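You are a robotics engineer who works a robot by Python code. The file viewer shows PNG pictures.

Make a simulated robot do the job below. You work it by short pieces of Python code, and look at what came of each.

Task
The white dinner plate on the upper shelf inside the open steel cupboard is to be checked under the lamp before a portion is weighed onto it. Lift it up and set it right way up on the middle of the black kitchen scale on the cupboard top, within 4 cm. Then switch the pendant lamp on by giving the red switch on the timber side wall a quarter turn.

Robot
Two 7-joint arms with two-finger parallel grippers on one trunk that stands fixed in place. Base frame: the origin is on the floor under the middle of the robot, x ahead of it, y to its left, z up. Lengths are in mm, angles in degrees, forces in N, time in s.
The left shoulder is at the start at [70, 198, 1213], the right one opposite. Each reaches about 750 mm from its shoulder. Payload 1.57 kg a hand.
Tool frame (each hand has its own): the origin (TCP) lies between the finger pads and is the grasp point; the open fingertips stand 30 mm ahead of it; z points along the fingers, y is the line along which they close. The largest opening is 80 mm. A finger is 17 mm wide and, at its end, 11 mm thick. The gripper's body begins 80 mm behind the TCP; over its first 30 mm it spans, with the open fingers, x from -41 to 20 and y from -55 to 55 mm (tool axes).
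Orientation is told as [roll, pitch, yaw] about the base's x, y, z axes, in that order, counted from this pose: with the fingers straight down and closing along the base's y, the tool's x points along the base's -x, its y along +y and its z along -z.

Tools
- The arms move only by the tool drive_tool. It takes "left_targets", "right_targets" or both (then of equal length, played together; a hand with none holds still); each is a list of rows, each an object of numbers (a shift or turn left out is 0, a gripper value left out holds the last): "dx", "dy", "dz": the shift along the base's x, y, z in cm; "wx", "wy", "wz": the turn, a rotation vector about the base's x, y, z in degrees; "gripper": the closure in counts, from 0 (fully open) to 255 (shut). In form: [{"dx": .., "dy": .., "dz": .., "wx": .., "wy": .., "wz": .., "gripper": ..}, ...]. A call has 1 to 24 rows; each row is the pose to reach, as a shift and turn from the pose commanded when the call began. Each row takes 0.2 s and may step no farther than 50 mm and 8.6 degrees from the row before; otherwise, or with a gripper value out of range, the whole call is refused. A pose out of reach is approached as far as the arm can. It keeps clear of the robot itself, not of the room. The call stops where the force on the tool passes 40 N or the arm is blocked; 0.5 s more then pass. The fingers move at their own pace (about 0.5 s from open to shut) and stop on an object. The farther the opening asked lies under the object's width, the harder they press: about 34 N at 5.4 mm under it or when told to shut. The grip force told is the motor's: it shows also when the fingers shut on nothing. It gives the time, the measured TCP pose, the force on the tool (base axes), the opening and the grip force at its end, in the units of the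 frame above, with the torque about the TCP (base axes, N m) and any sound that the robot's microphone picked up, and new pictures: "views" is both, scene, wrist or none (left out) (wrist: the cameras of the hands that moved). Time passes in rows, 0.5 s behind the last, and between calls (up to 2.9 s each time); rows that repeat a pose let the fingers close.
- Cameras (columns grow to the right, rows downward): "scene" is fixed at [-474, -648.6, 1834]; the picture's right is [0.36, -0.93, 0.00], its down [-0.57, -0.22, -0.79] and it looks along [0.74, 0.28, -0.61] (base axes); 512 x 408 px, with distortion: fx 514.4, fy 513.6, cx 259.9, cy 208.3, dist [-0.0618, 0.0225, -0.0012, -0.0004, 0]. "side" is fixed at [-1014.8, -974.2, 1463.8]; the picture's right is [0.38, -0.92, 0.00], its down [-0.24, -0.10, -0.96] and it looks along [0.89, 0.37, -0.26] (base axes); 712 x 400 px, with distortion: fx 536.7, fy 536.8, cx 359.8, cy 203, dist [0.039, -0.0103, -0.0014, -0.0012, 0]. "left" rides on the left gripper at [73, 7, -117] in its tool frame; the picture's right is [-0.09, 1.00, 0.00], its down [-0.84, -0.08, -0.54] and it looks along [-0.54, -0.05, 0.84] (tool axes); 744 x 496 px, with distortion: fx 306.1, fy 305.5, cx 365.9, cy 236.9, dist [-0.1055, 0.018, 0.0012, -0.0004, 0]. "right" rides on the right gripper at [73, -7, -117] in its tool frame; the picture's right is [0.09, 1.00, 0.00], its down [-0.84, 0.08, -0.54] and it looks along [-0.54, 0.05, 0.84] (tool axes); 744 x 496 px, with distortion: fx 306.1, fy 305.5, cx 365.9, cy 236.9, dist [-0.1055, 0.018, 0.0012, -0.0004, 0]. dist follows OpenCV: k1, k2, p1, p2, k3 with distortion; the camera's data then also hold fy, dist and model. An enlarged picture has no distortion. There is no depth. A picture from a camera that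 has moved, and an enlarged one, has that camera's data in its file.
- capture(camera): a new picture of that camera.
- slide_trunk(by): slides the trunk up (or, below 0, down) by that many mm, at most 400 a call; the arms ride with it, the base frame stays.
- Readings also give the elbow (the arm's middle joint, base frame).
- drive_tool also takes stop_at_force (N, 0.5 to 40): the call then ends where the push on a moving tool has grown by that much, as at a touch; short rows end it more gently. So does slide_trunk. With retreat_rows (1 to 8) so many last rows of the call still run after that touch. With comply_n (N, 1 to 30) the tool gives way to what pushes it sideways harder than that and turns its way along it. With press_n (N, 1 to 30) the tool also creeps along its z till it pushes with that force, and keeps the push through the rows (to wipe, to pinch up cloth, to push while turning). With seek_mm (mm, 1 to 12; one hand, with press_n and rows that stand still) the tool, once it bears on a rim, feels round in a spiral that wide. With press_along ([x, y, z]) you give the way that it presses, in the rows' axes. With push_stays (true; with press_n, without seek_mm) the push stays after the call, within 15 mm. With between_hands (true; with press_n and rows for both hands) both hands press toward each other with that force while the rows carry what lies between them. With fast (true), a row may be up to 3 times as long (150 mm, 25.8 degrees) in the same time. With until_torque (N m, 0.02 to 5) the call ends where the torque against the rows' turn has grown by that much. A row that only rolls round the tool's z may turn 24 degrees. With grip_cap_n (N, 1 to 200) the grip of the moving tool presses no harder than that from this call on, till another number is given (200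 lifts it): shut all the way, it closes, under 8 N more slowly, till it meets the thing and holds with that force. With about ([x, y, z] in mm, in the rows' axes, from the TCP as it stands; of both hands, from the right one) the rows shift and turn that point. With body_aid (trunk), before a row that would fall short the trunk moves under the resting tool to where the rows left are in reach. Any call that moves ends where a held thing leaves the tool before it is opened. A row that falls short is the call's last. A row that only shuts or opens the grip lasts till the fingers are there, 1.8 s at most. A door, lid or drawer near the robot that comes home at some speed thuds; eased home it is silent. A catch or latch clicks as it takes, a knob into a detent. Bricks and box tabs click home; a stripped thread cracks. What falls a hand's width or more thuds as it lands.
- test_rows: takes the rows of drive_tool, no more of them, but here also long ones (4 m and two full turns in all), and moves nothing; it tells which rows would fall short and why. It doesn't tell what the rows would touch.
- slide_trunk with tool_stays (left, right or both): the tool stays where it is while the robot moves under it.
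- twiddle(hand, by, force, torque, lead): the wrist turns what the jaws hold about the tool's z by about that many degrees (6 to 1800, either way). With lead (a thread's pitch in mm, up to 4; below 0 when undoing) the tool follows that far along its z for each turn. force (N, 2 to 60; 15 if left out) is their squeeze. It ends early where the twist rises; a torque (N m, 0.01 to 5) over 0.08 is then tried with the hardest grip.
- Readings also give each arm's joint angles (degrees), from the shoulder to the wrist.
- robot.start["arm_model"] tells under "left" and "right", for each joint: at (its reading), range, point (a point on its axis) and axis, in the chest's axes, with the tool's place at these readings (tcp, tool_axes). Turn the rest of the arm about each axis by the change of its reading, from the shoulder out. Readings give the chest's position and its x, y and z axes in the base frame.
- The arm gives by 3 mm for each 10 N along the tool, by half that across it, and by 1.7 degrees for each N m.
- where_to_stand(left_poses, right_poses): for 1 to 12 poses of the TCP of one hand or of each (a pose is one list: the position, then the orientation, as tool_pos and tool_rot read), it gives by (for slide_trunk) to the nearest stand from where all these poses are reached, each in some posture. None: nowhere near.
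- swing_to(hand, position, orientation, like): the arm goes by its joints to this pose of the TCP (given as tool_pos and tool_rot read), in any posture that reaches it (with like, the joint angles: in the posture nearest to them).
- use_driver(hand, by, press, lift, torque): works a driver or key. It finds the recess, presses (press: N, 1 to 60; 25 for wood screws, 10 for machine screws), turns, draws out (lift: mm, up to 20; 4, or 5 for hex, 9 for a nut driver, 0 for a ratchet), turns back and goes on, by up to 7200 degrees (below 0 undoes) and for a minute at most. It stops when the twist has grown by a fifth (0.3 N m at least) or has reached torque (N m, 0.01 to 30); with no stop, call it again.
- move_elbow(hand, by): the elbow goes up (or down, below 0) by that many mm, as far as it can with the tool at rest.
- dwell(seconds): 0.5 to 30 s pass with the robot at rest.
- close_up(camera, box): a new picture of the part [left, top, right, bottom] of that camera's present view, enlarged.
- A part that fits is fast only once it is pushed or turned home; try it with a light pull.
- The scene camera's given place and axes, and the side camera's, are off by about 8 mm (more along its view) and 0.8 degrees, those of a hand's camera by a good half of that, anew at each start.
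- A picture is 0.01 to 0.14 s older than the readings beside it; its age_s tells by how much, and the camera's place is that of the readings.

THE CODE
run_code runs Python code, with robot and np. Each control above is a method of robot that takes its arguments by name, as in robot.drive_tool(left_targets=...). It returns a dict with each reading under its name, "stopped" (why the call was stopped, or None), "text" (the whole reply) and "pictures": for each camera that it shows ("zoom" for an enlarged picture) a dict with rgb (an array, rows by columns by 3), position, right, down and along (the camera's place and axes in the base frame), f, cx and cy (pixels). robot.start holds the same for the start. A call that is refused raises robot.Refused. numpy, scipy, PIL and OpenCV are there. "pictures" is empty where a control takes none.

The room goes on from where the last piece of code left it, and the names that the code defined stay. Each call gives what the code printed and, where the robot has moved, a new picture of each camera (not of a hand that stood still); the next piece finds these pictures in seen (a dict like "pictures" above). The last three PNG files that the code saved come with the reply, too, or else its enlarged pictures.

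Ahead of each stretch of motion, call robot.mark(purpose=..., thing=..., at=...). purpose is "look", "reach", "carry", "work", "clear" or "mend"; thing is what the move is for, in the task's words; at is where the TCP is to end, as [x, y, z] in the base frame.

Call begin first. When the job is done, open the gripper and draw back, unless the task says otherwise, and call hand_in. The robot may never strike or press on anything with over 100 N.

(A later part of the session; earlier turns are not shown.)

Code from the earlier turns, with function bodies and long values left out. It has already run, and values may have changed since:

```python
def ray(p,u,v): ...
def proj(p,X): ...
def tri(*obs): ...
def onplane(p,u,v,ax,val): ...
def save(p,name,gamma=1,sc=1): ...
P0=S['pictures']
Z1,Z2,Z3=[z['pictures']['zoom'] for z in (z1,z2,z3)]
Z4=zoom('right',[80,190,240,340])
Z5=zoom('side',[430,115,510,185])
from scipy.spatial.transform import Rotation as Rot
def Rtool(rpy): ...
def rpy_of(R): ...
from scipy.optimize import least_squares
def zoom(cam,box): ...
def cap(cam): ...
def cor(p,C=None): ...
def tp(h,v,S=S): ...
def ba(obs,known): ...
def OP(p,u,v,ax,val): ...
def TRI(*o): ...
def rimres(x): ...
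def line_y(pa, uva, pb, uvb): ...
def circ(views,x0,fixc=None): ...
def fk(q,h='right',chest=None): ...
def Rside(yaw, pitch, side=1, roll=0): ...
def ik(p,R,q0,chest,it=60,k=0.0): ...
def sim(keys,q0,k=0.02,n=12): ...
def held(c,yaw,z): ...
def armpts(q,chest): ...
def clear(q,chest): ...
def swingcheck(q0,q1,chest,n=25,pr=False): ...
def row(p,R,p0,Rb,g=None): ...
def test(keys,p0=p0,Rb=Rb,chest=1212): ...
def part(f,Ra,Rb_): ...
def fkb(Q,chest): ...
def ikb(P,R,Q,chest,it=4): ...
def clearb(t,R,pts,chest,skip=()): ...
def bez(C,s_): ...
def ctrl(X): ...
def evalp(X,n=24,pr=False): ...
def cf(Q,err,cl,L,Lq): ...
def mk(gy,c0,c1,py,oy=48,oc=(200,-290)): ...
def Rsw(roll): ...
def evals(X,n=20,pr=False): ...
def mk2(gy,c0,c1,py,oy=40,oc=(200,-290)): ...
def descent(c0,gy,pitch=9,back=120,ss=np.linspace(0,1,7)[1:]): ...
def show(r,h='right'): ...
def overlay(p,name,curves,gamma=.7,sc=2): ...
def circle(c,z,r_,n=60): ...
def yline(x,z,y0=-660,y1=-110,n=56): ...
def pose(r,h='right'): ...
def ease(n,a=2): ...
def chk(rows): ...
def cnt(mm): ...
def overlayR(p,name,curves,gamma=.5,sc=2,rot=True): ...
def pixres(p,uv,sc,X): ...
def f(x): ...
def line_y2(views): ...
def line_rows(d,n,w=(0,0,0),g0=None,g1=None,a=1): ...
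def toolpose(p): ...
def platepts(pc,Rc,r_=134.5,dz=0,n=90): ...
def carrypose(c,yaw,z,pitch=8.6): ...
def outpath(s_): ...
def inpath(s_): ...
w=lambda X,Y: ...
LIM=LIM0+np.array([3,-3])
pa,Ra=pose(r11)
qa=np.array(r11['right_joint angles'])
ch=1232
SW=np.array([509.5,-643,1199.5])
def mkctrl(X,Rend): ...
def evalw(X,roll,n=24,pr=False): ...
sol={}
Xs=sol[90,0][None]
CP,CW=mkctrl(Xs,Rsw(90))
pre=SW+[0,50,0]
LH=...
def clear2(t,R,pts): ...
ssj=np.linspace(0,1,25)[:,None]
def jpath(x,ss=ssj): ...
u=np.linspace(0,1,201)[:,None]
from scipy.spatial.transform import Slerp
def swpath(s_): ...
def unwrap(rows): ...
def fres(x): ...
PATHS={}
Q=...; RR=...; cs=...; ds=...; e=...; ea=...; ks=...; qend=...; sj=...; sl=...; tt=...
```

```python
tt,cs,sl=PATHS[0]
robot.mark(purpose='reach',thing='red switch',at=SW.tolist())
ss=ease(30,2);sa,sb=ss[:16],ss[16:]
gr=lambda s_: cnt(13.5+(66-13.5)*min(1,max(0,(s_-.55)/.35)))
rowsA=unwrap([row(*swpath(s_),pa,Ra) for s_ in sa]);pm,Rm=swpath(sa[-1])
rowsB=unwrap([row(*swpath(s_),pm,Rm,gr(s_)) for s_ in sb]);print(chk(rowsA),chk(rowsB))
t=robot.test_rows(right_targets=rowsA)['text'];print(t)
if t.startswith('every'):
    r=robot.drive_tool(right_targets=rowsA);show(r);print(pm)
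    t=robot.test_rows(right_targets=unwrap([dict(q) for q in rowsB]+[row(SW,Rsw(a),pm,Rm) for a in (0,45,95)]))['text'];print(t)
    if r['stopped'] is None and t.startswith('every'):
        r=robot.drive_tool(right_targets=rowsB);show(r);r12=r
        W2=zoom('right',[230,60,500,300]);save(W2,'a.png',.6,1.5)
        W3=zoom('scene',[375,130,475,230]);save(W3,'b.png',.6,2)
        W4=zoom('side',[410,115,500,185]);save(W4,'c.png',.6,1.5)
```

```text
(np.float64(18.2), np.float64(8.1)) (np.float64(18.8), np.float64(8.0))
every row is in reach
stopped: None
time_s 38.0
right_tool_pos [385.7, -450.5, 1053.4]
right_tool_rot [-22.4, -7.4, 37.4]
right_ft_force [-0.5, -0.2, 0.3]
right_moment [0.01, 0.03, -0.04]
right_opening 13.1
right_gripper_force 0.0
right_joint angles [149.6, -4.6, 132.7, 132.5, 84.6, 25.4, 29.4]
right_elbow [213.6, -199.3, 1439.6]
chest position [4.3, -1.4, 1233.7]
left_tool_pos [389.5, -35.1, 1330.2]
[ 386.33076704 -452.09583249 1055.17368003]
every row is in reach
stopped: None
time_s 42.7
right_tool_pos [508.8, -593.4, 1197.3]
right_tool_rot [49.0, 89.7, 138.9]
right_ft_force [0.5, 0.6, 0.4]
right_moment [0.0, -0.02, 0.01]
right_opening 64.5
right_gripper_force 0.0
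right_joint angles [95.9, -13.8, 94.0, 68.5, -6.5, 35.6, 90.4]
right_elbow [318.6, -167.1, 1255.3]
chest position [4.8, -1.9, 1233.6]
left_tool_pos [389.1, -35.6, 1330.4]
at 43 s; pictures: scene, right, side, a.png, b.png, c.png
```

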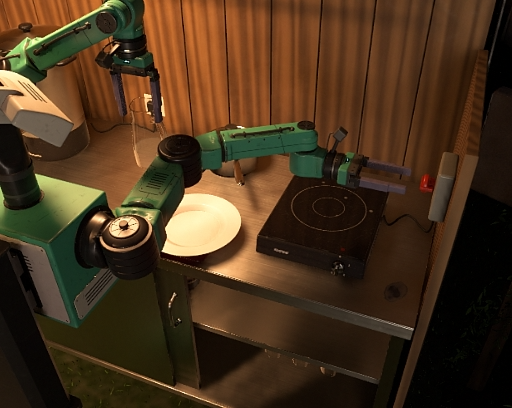

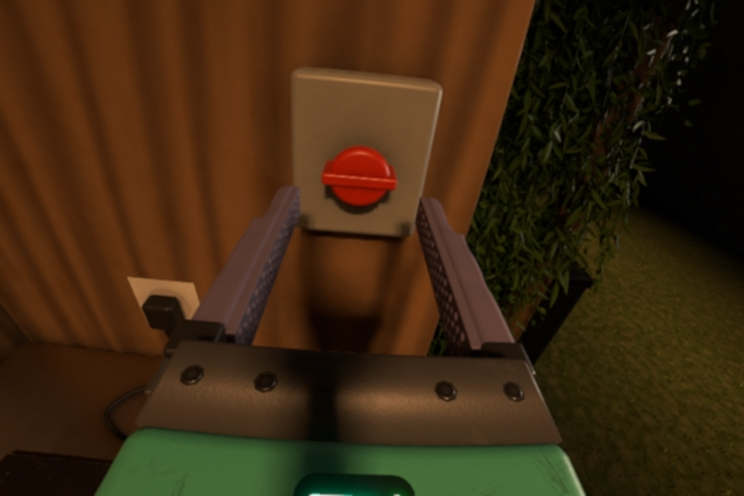

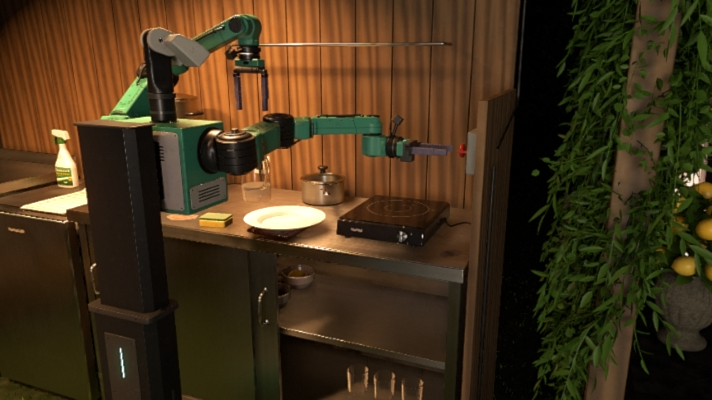

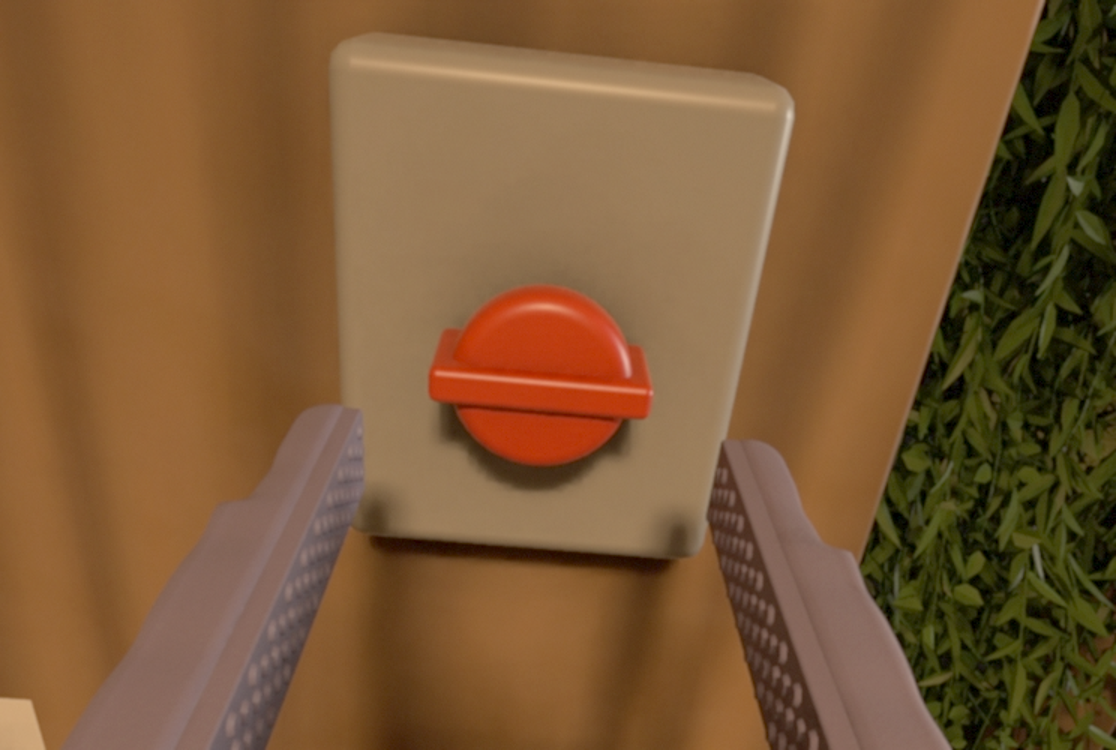

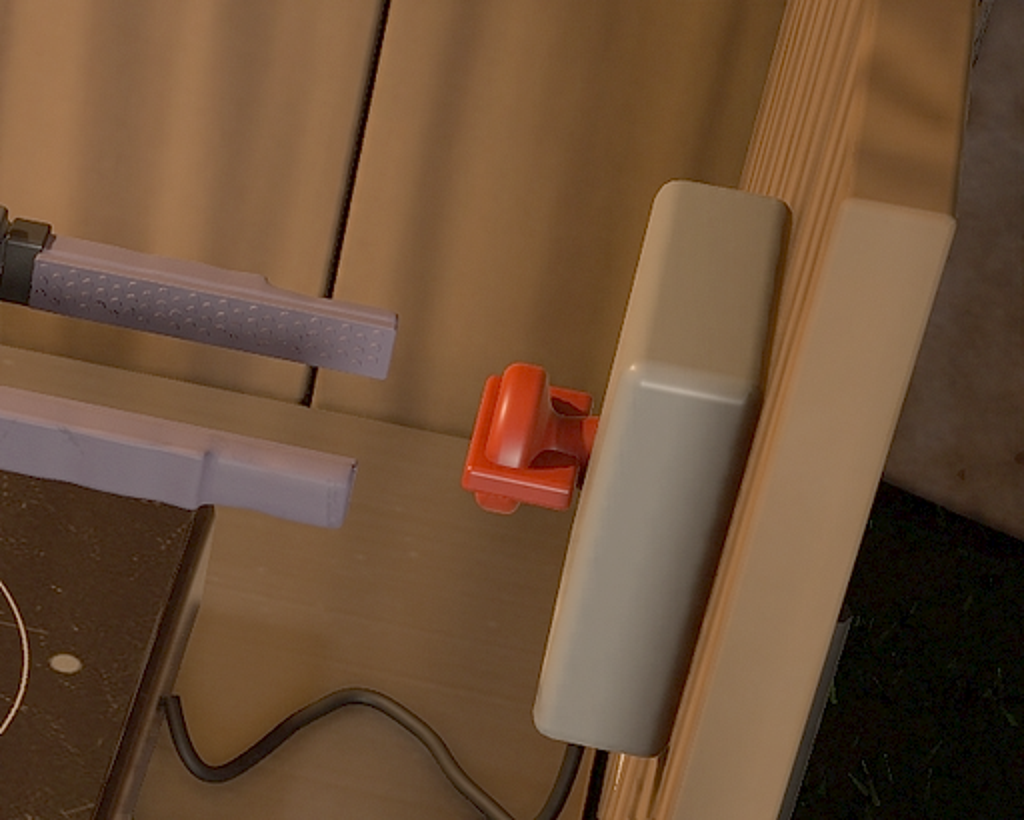

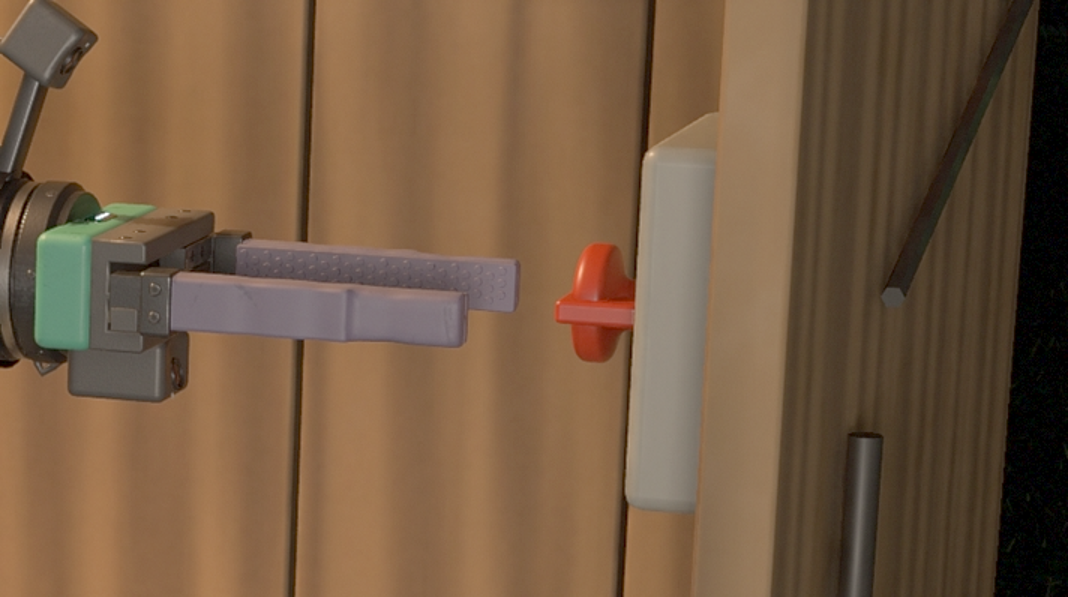

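```python
ft=TRI((W3,198,164.5),(W4,517/1.5,262/1.5));fb=TRI((W3,193,189),(W4,515/1.5,311/1.5));nt=TRI((W3,178,229.5),(W4,468/1.5,294/1.5));print(ft,fb,nt)
a=TRI((Z3,197,213),(Z5,287,201));print('bar near top, fixed only',a)
print('with hand cam',TRI((Z3,197,213),(Z5,287,201),(W2,651/1.5,390/1.5)),TRI((Z3,208,171),(Z4,477,316),(W2,432/1.5,371/1.5)))
cs4=[OP(W2,u_/1.5,v_/1.5,1,-650.6) for u_,v_ in [(432,371),(651,390),(431,399),(647,418)]];print(cs4,np.mean(cs4,0))
pc,Rc=toolpose(W2);print(pc,Rc.round(3))
print('tips by hand cam',[OP(W2,u_/1.5,v_/1.5,1,pc[1]-30) for u_,v_ in [(361,410),(723,441),(364,487),(708,517)]])
```

```text
(array([ 542.3, -624.2, 1205.9]), [0.5, 0.5]) (array([ 544. , -624.1, 1188.6]), [0.3, 0.3]) (array([ 477., -623., 1205.]), [0.3, 0.3])
bar near top, fixed only (array([ 487.2, -650.6, 1202.4]), [0.9, 0.9])
with hand cam (array([ 486.1, -650.7, 1202.7]), [0.8, 1.0, 0.3]) (array([ 532. , -650.5, 1203.2]), [0.3, 0.9, 0.7])
[array([ 531.7, -650.6, 1202.5]), array([ 485.9, -650.6, 1202.5]), array([ 531.9, -650.6, 1196.2]), array([ 485.8, -650.6, 1196.1])] [ 508.825 -650.6   1199.325]
[ 508.18078735 -592.29595285 1197.42528279] [[-0.    -1.     0.001]
 [-0.004 -0.001 -1.   ]
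 [ 1.    -0.    -0.004]]
tips by hand cam [array([ 541.1, -622.3, 1205.4]), array([ 475.4, -622.3, 1205.3]), array([ 541. , -622.3, 1189.6]), array([ 475.2, -622.3, 1189.2])]
at 43 s; pictures: none, as the robot has not moved
```

```python
r=robot.drive_tool(right_targets=line_rows([0.4,-49.5,1.8],6,a=2));show(r)
if r['stopped'] is None:
    r=robot.drive_tool(right_targets=[dict(gripper=255)],grip_cap_n=22);show(r);r13=r
W5=zoom('right',[230,100,500,340]);save(W5,'a.png',.6,1.2)
W6=zoom('side',[410,115,500,185]);save(W6,'c.png',.6,1.2)
print(robot.test_rows(right_targets=[dict(wy=-a) for a in (30,60,90,95)])['text'])
```

```text
stopped: None
time_s 44.3
right_tool_pos [509.9, -642.4, 1199.6]
right_tool_rot [45.0, 89.7, 134.8]
right_ft_force [0.1, 0.9, -0.3]
right_moment [0.02, -0.02, 0.0]
right_opening 64.5
right_gripper_force 0.1
right_joint angles [94.8, -3.4, 92.2, 58.8, -3.7, 34.7, 88.4]
right_elbow [320.7, -211.2, 1251.2]
chest position [3.8, -1.7, 1232.7]
left_tool_pos [389.2, -35.6, 1330.4]
stopped: None
time_s 45.4
right_tool_pos [510.3, -642.0, 1199.7]
right_tool_rot [127.6, 89.7, -142.4]
right_ft_force [1.7, -0.9, 1.8]
right_moment [-0.12, -0.02, -0.37]
right_opening 47.7
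right_gripper_force 20.6
right_joint angles [94.4, -3.2, 91.9, 58.6, -3.7, 34.7, 88.6]
right_elbow [323.3, -213.8, 1250.2]
chest position [3.8, -1.6, 1232.7]
left_tool_pos [389.2, -35.5, 1330.4]
every row is in reach
at 45 s; pictures: scene, right, side, a.png, c.png
```

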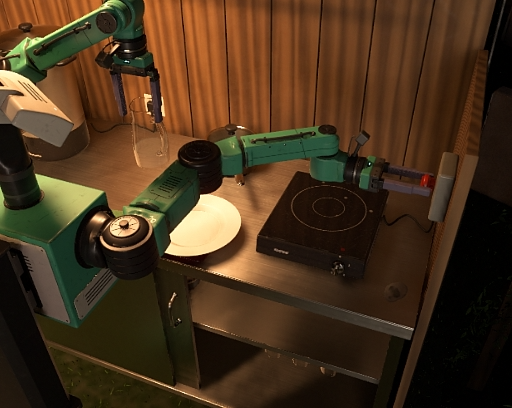

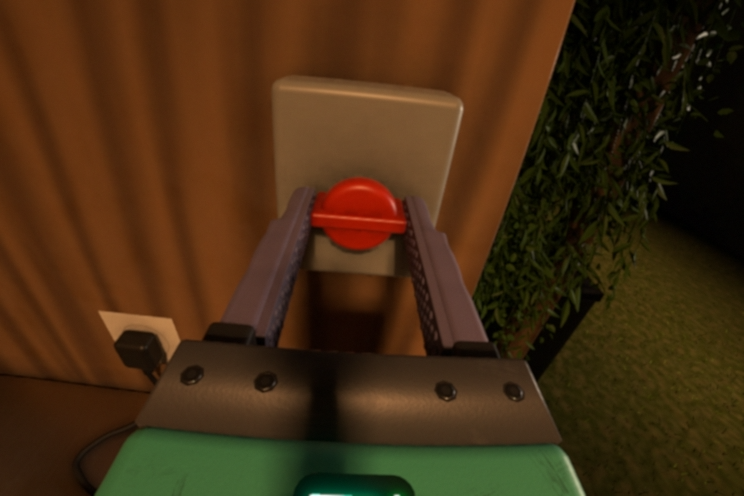

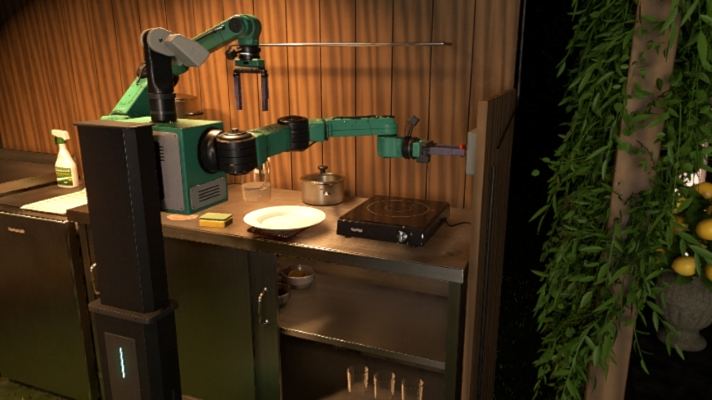

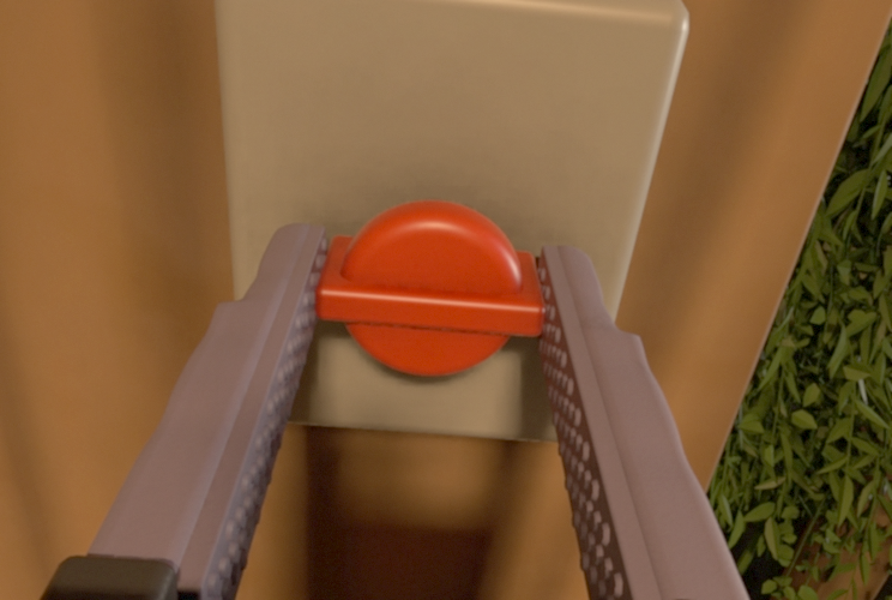

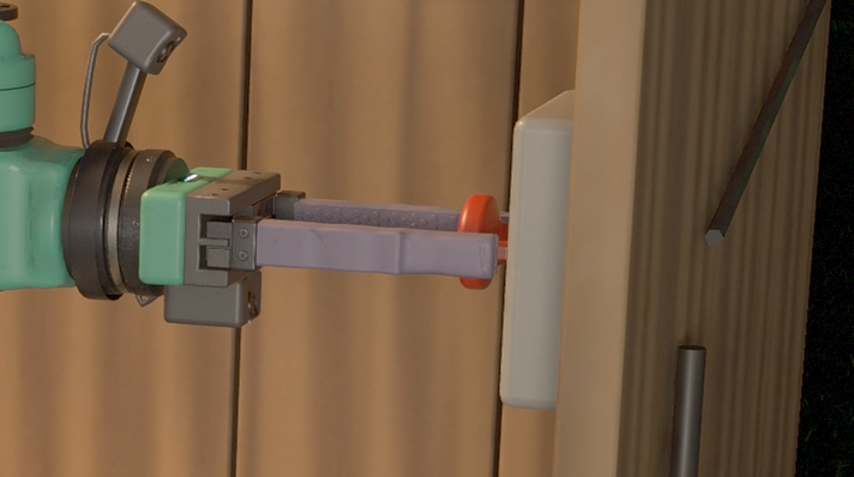

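```python
before={c:cap(c) for c in ('scene','side','left')}
robot.mark(purpose='work',thing='red switch',at=[510,-642,1200])
ang=[2,4.5,7.5,11,15,20,26,32,38,44,50,56,62,67,72,76,80,83.5,86.5,89,90.5]
r=robot.drive_tool(right_targets=[dict(wy=-a) for a in ang],until_torque=0.5);print(r['text']);print(r['stopped']);r14=r
print(np.degrees(Rot.from_matrix(pose(r)[1]@Rsw(0).T).as_rotvec()))
W7=zoom('right',[230,100,500,340]);save(W7,'a.png',.6,1.2)
W8=zoom('side',[410,115,500,185]);save(W8,'c.png',.6,1.2)
```

```text
time_s: 46.3
left_tool_pos: [389.2, -35.7, 1330.5]
left_tool_rot: [0.1, 0.1, 0.1]
left_ft_force: [0.1, -0.2, -0.2]
left_moment: [0.0, -0.01, 0.02]
left_opening: 79.9
left_gripper_force: 0.1
left_joint angles: [131.5, 5.1, -78.1, 69.7, 127.0, -115.3, 77.8]
left_elbow: [253.0, 193.5, 1401.8]
right_tool_pos: [510.1, -642.9, 1198.0]
right_tool_rot: [-87.5, 89.1, 2.5]
right_ft_force: [0.8, 0.0, -0.6]
right_moment: [0.13, -0.04, -0.18]
right_opening: 48.2
right_gripper_force: 21.3
right_joint angles: [94.3, -3.4, 91.6, 59.0, -2.9, 34.5, 89.2]
right_elbow: [318.4, -210.1, 1249.8]
right joints allow a turn about the tool's z of: [110.0, -280.0]
trunk travel left (down, up): [-806.0, 134.0]
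chest position: [3.9, -1.9, 1232.6]
chest axes: [[1.0, 0.0, -0.0031], [0.0, 1.0, 0.0013], [0.0031, -0.0013, 1.0]]
stopped in row 3 (right hand): the torque grew by the amount asked; the commanded pose is now the measured one
stopped in row 3 (right hand): the torque grew by the amount asked; the commanded pose is now the measured one
[ 3.92574486e-02 -8.99143399e-01  9.54205644e-15]
at 46 s; pictures: scene, right, side, a.png, c.png
```

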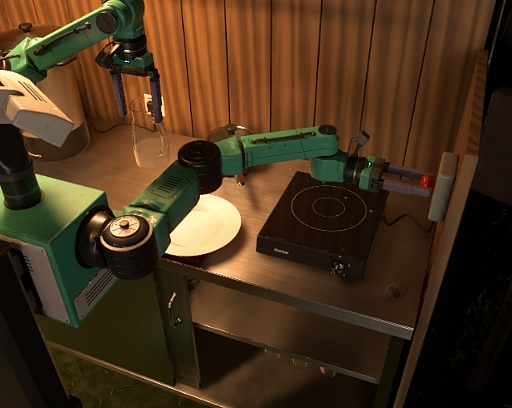

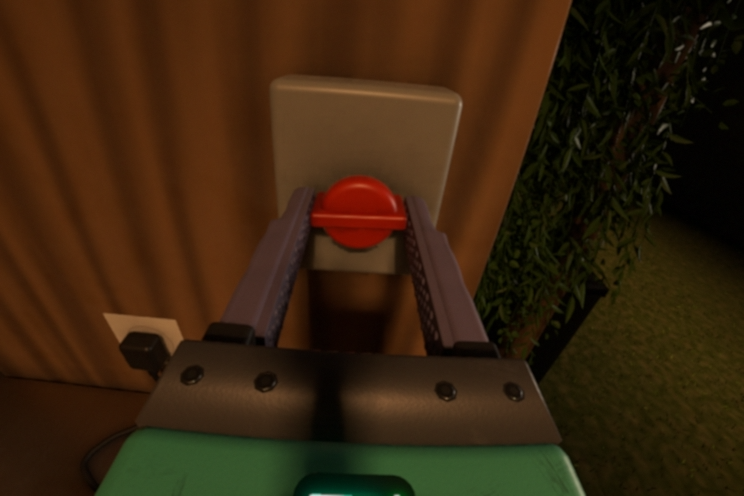

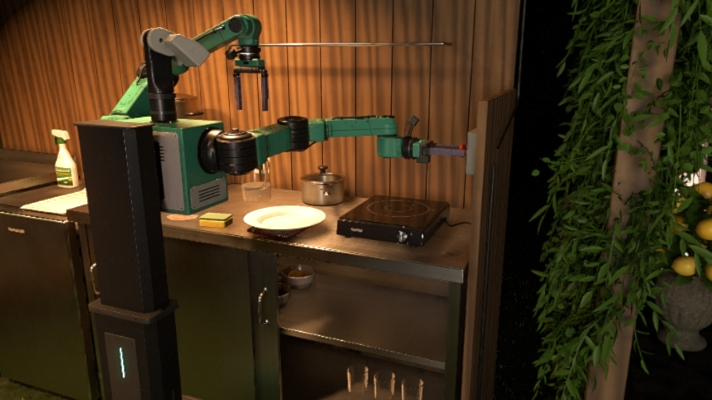

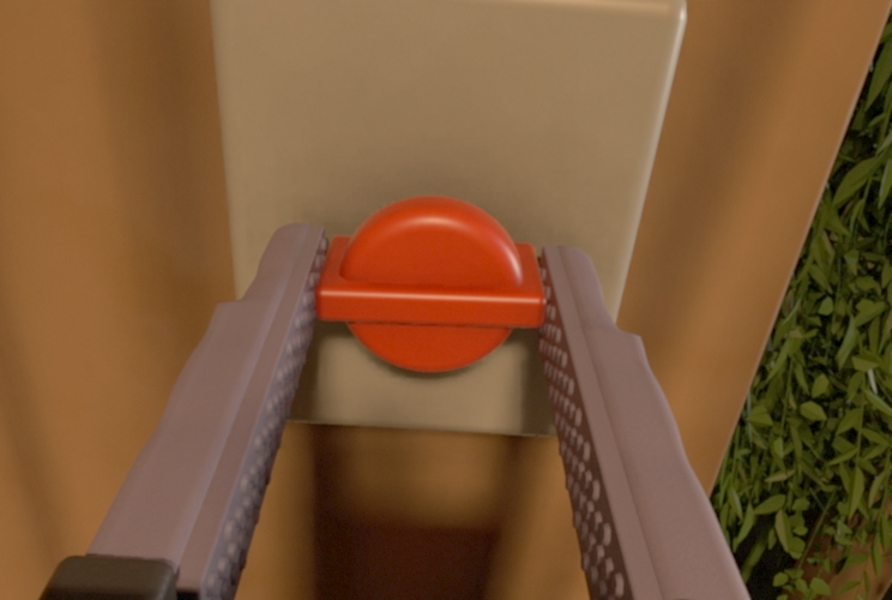

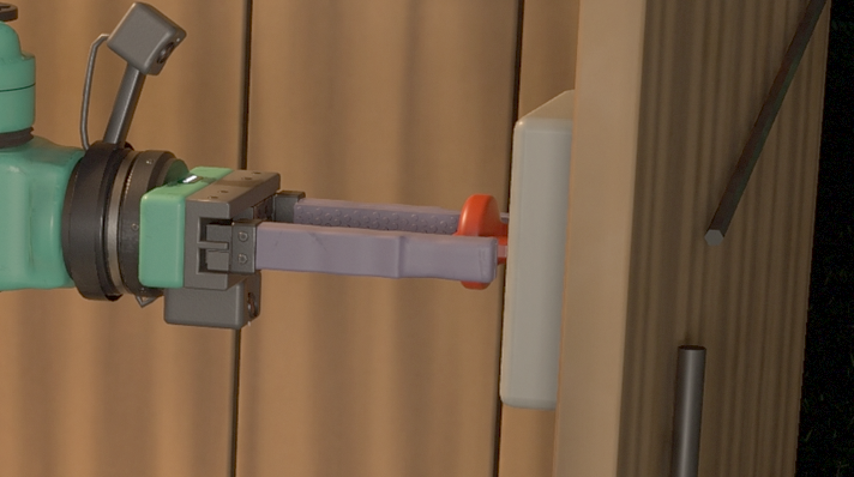

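```python
ang=[2,4.5,7.5,11,15,20,26,32,38,44,50,56,62,67,72,76,80,83,85.5,87.5,89]
rows=[dict(wy=a) for a in ang]
t=robot.test_rows(right_targets=rows)['text'];print(t)
if t.startswith('every'):
    r=robot.drive_tool(right_targets=rows,until_torque=0.5,about=[0,0,0.8]);print(r['text']);print(r['stopped']);r15=r
    print(np.degrees(Rot.from_matrix(pose(r)[1]@Rsw(0).T).as_rotvec()))
    W7=zoom('right',[230,100,500,340]);save(W7,'a.png',.6,1.2)
    W8=zoom('side',[410,115,500,185]);save(W8,'c.png',.6,1.2)
```

```text
every row is in reach
time_s: 50.8
left_tool_pos: [389.5, -36.8, 1328.7]
left_tool_rot: [0.1, 0.1, 0.1]
left_ft_force: [0.3, 0.5, 0.1]
left_moment: [-0.03, 0.05, 0.02]
left_opening: 79.9
left_gripper_force: 0.0
left_joint angles: [131.5, 5.0, -78.1, 69.6, 127.0, -115.3, 77.7]
left_elbow: [250.4, 193.3, 1402.6]
right_tool_pos: [508.6, -641.9, 1200.1]
right_tool_rot: [90.0, 2.1, 179.8]
right_ft_force: [-2.1, 1.2, 0.4]
right_moment: [-0.06, -0.21, 0.02]
right_opening: 48.1
right_gripper_force: 21.4
right_joint angles: [101.4, -0.3, 104.8, 54.1, -24.2, 38.9, 10.3]
right_elbow: [316.3, -222.2, 1277.1]
right joints allow a turn about the tool's z of: [200.0, -190.0]
trunk travel left (down, up): [-806.0, 134.0]
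chest position: [4.1, -2.6, 1232.8]
chest axes: [[1.0, -0.0001, -0.0023], [0.0001, 1.0, 0.0015], [0.0023, -0.0015, 1.0]]
heard: click
None
[ 0.15341443 87.89990311 -0.15914298]
at 51 s; pictures: scene, right, side, a.png, c.png
```

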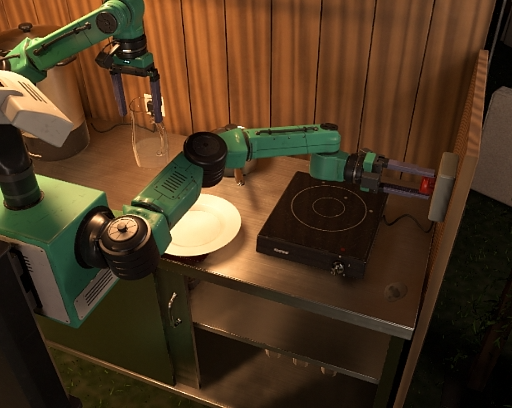

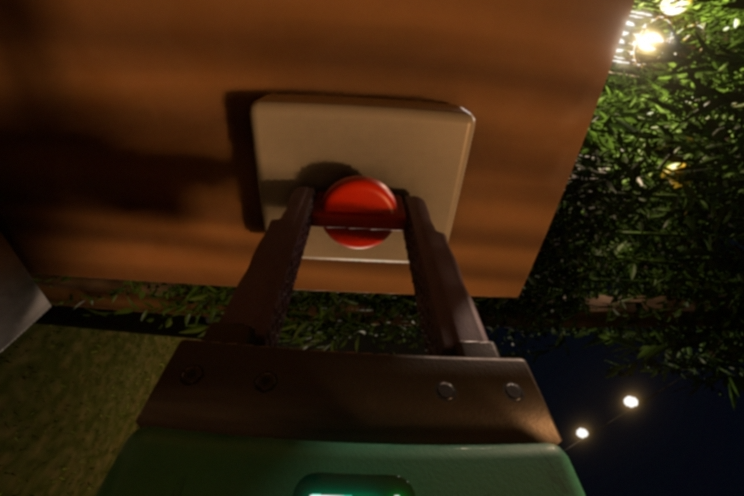

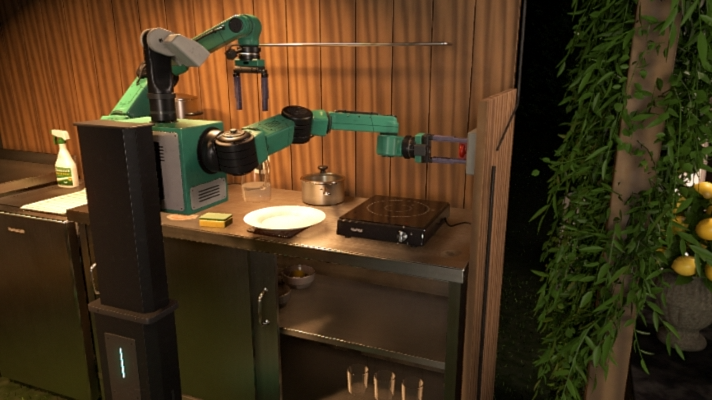

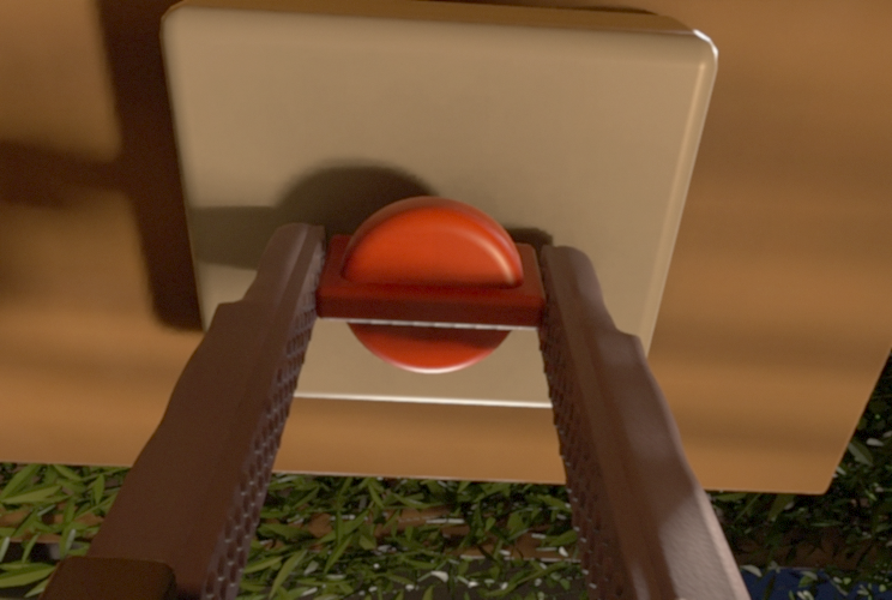

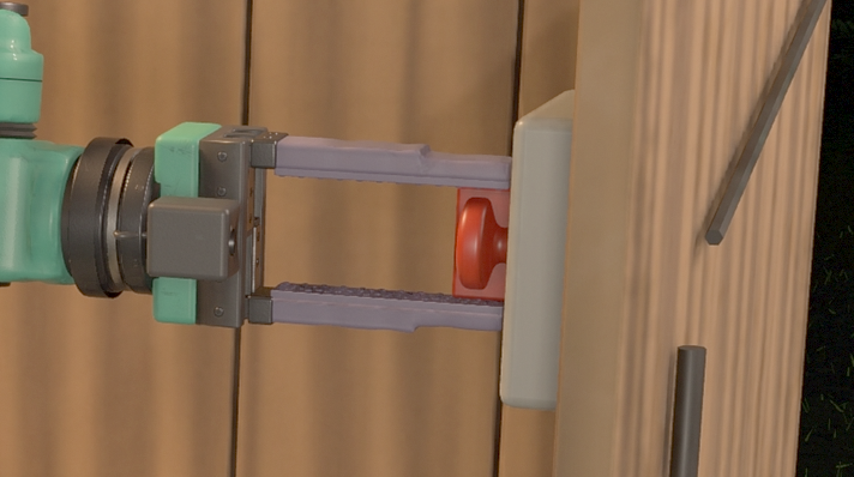

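```python
robot.mark(purpose='clear',thing='red switch',at=[530,-552,1200])
rows=[dict(gripper=0),dict(gripper=0)]+[dict(dy=9*float(s_),dx=2*float(max(0,(s_-.3)/.7))**1.5,gripper=0) for s_ in ease(7,2)]
t=robot.test_rows(right_targets=rows)['text'];print(t)
if t.startswith('every'):
    r=robot.drive_tool(right_targets=rows[1:]);show(r);print([l for l in r['text'].split('\n') if 'heard' in l])
W9=zoom('right',[230,40,500,280]);save(W9,'a.png',.6,1)
W10=zoom('side',[225,190,345,255]);overlay(W10,'b.png',[(circle((481.5,-81.3),942,134.5),'cyan')],.6,1.5)
after={c:cap(c) for c in ('scene','side','left')}
im=np.vstack([np.hstack([P0['scene']['rgb'][:400],P0['side']['rgb']]),np.hstack([after['scene']['rgb'][:400],after['side']['rgb']])]);save(im,'c.png',.8)
```

```text
every row is in reach
stopped: None
time_s 53.0
right_tool_pos [529.5, -550.2, 1199.1]
right_tool_rot [90.1, 1.6, -180.0]
right_ft_force [1.1, 0.4, -0.4]
right_moment [0.03, 0.01, 0.0]
right_opening 80.2
right_gripper_force 0.1
right_joint angles [103.5, -14.9, 108.3, 62.6, -25.3, 45.8, 11.3]
right_elbow [314.3, -158.4, 1284.3]
chest position [3.1, -0.8, 1232.8]
left_tool_pos [388.6, -37.3, 1329.0]
[]
at 53 s; pictures: scene, right, side, a.png, b.png, c.png
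```

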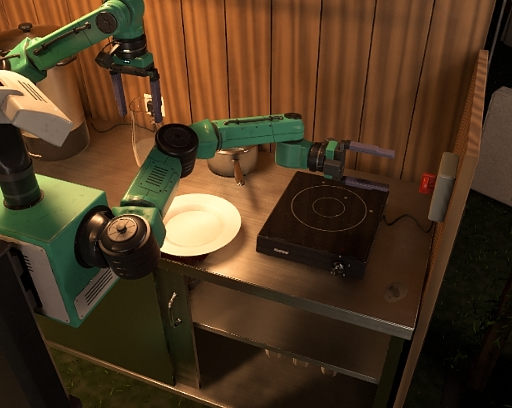

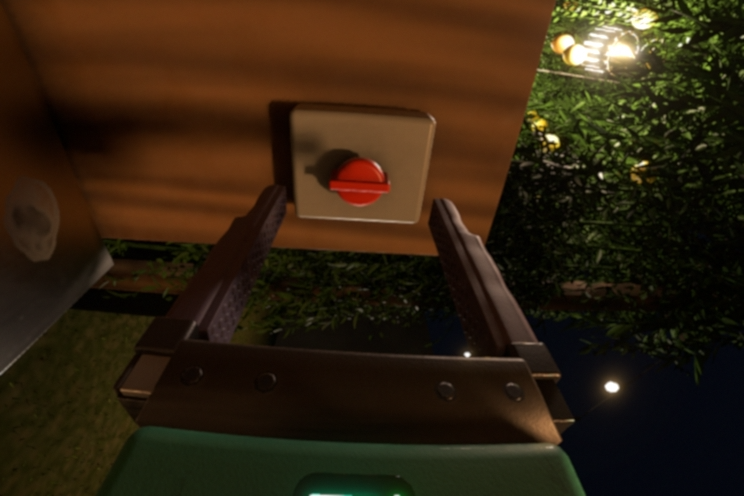

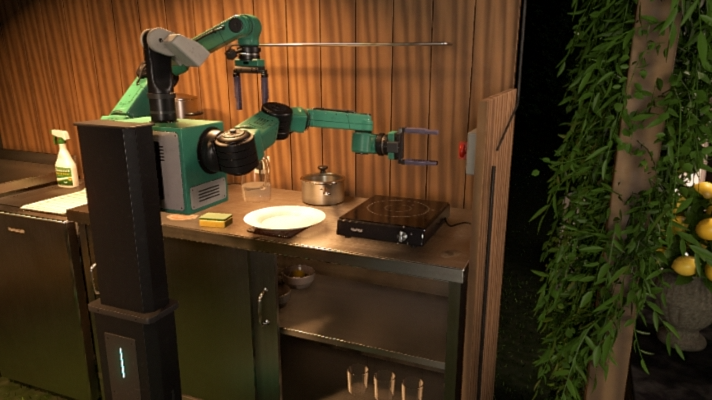

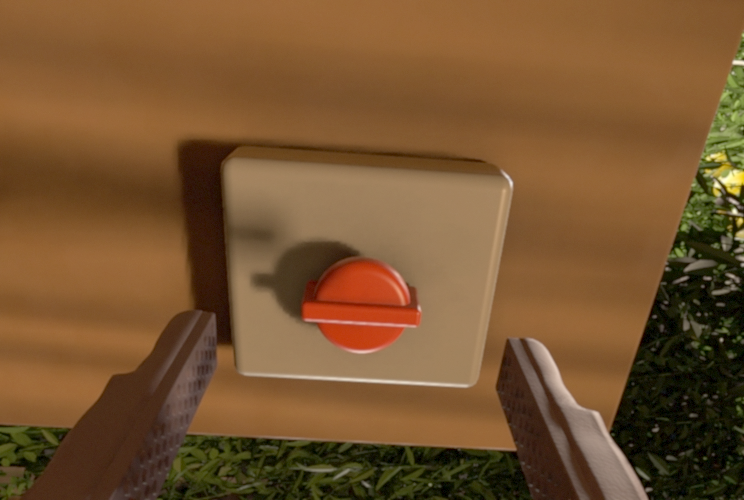

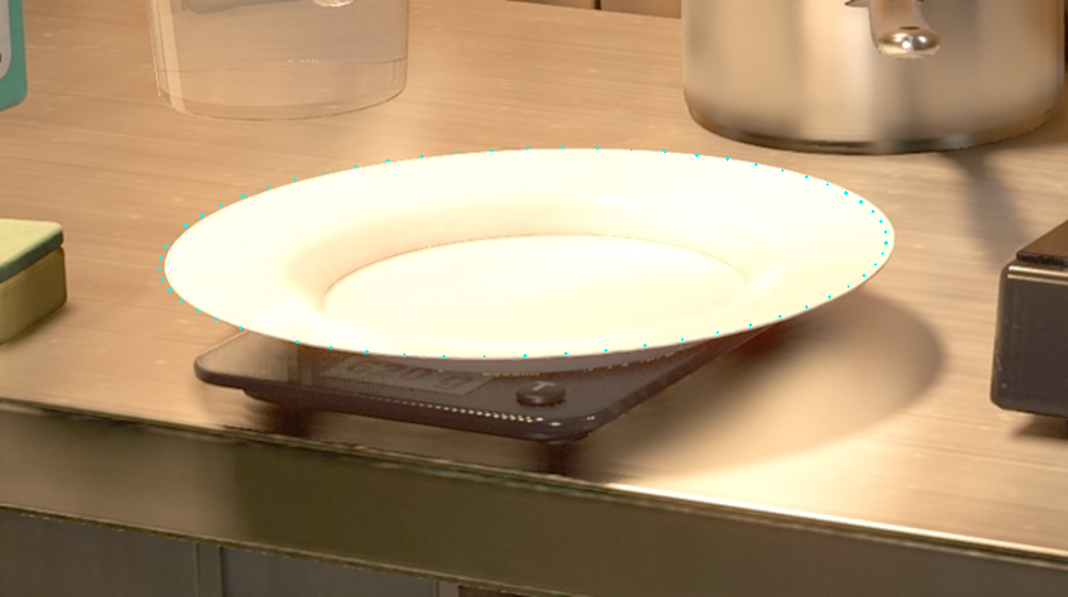

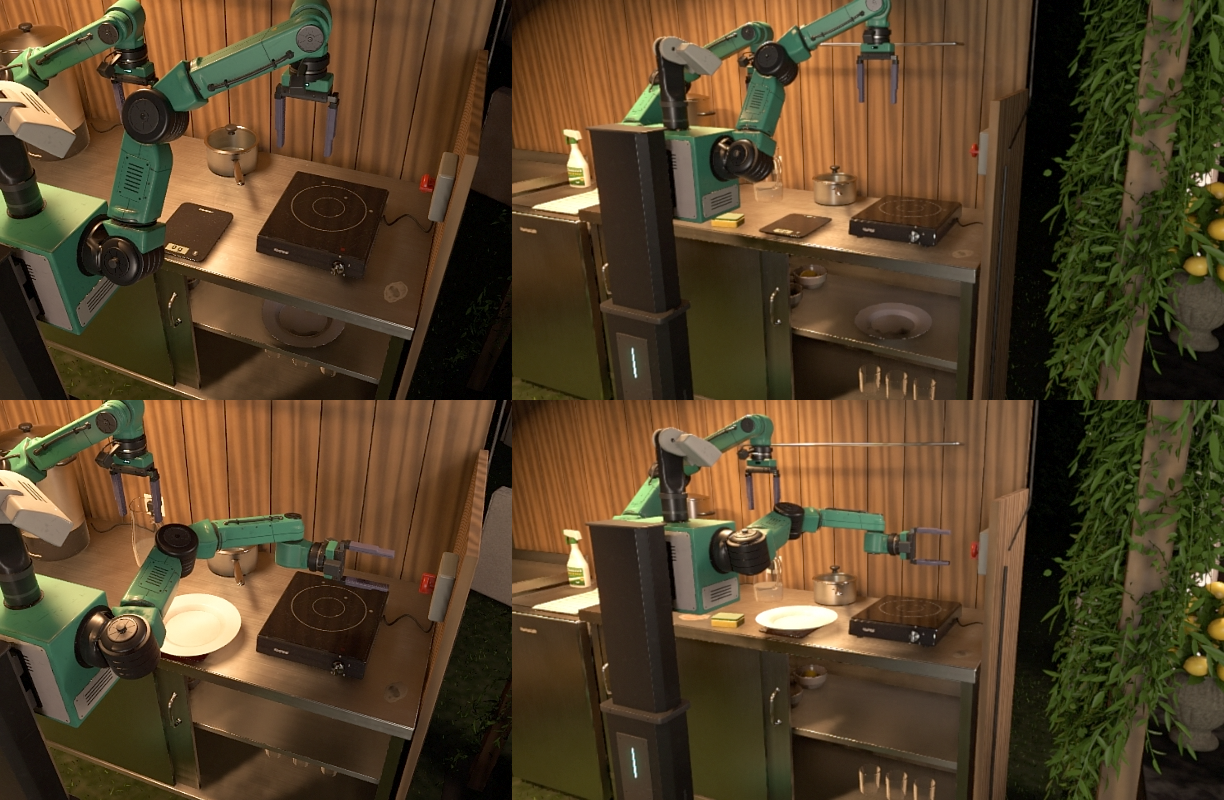

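Request:
hand_in()

```text
Handed in.
```

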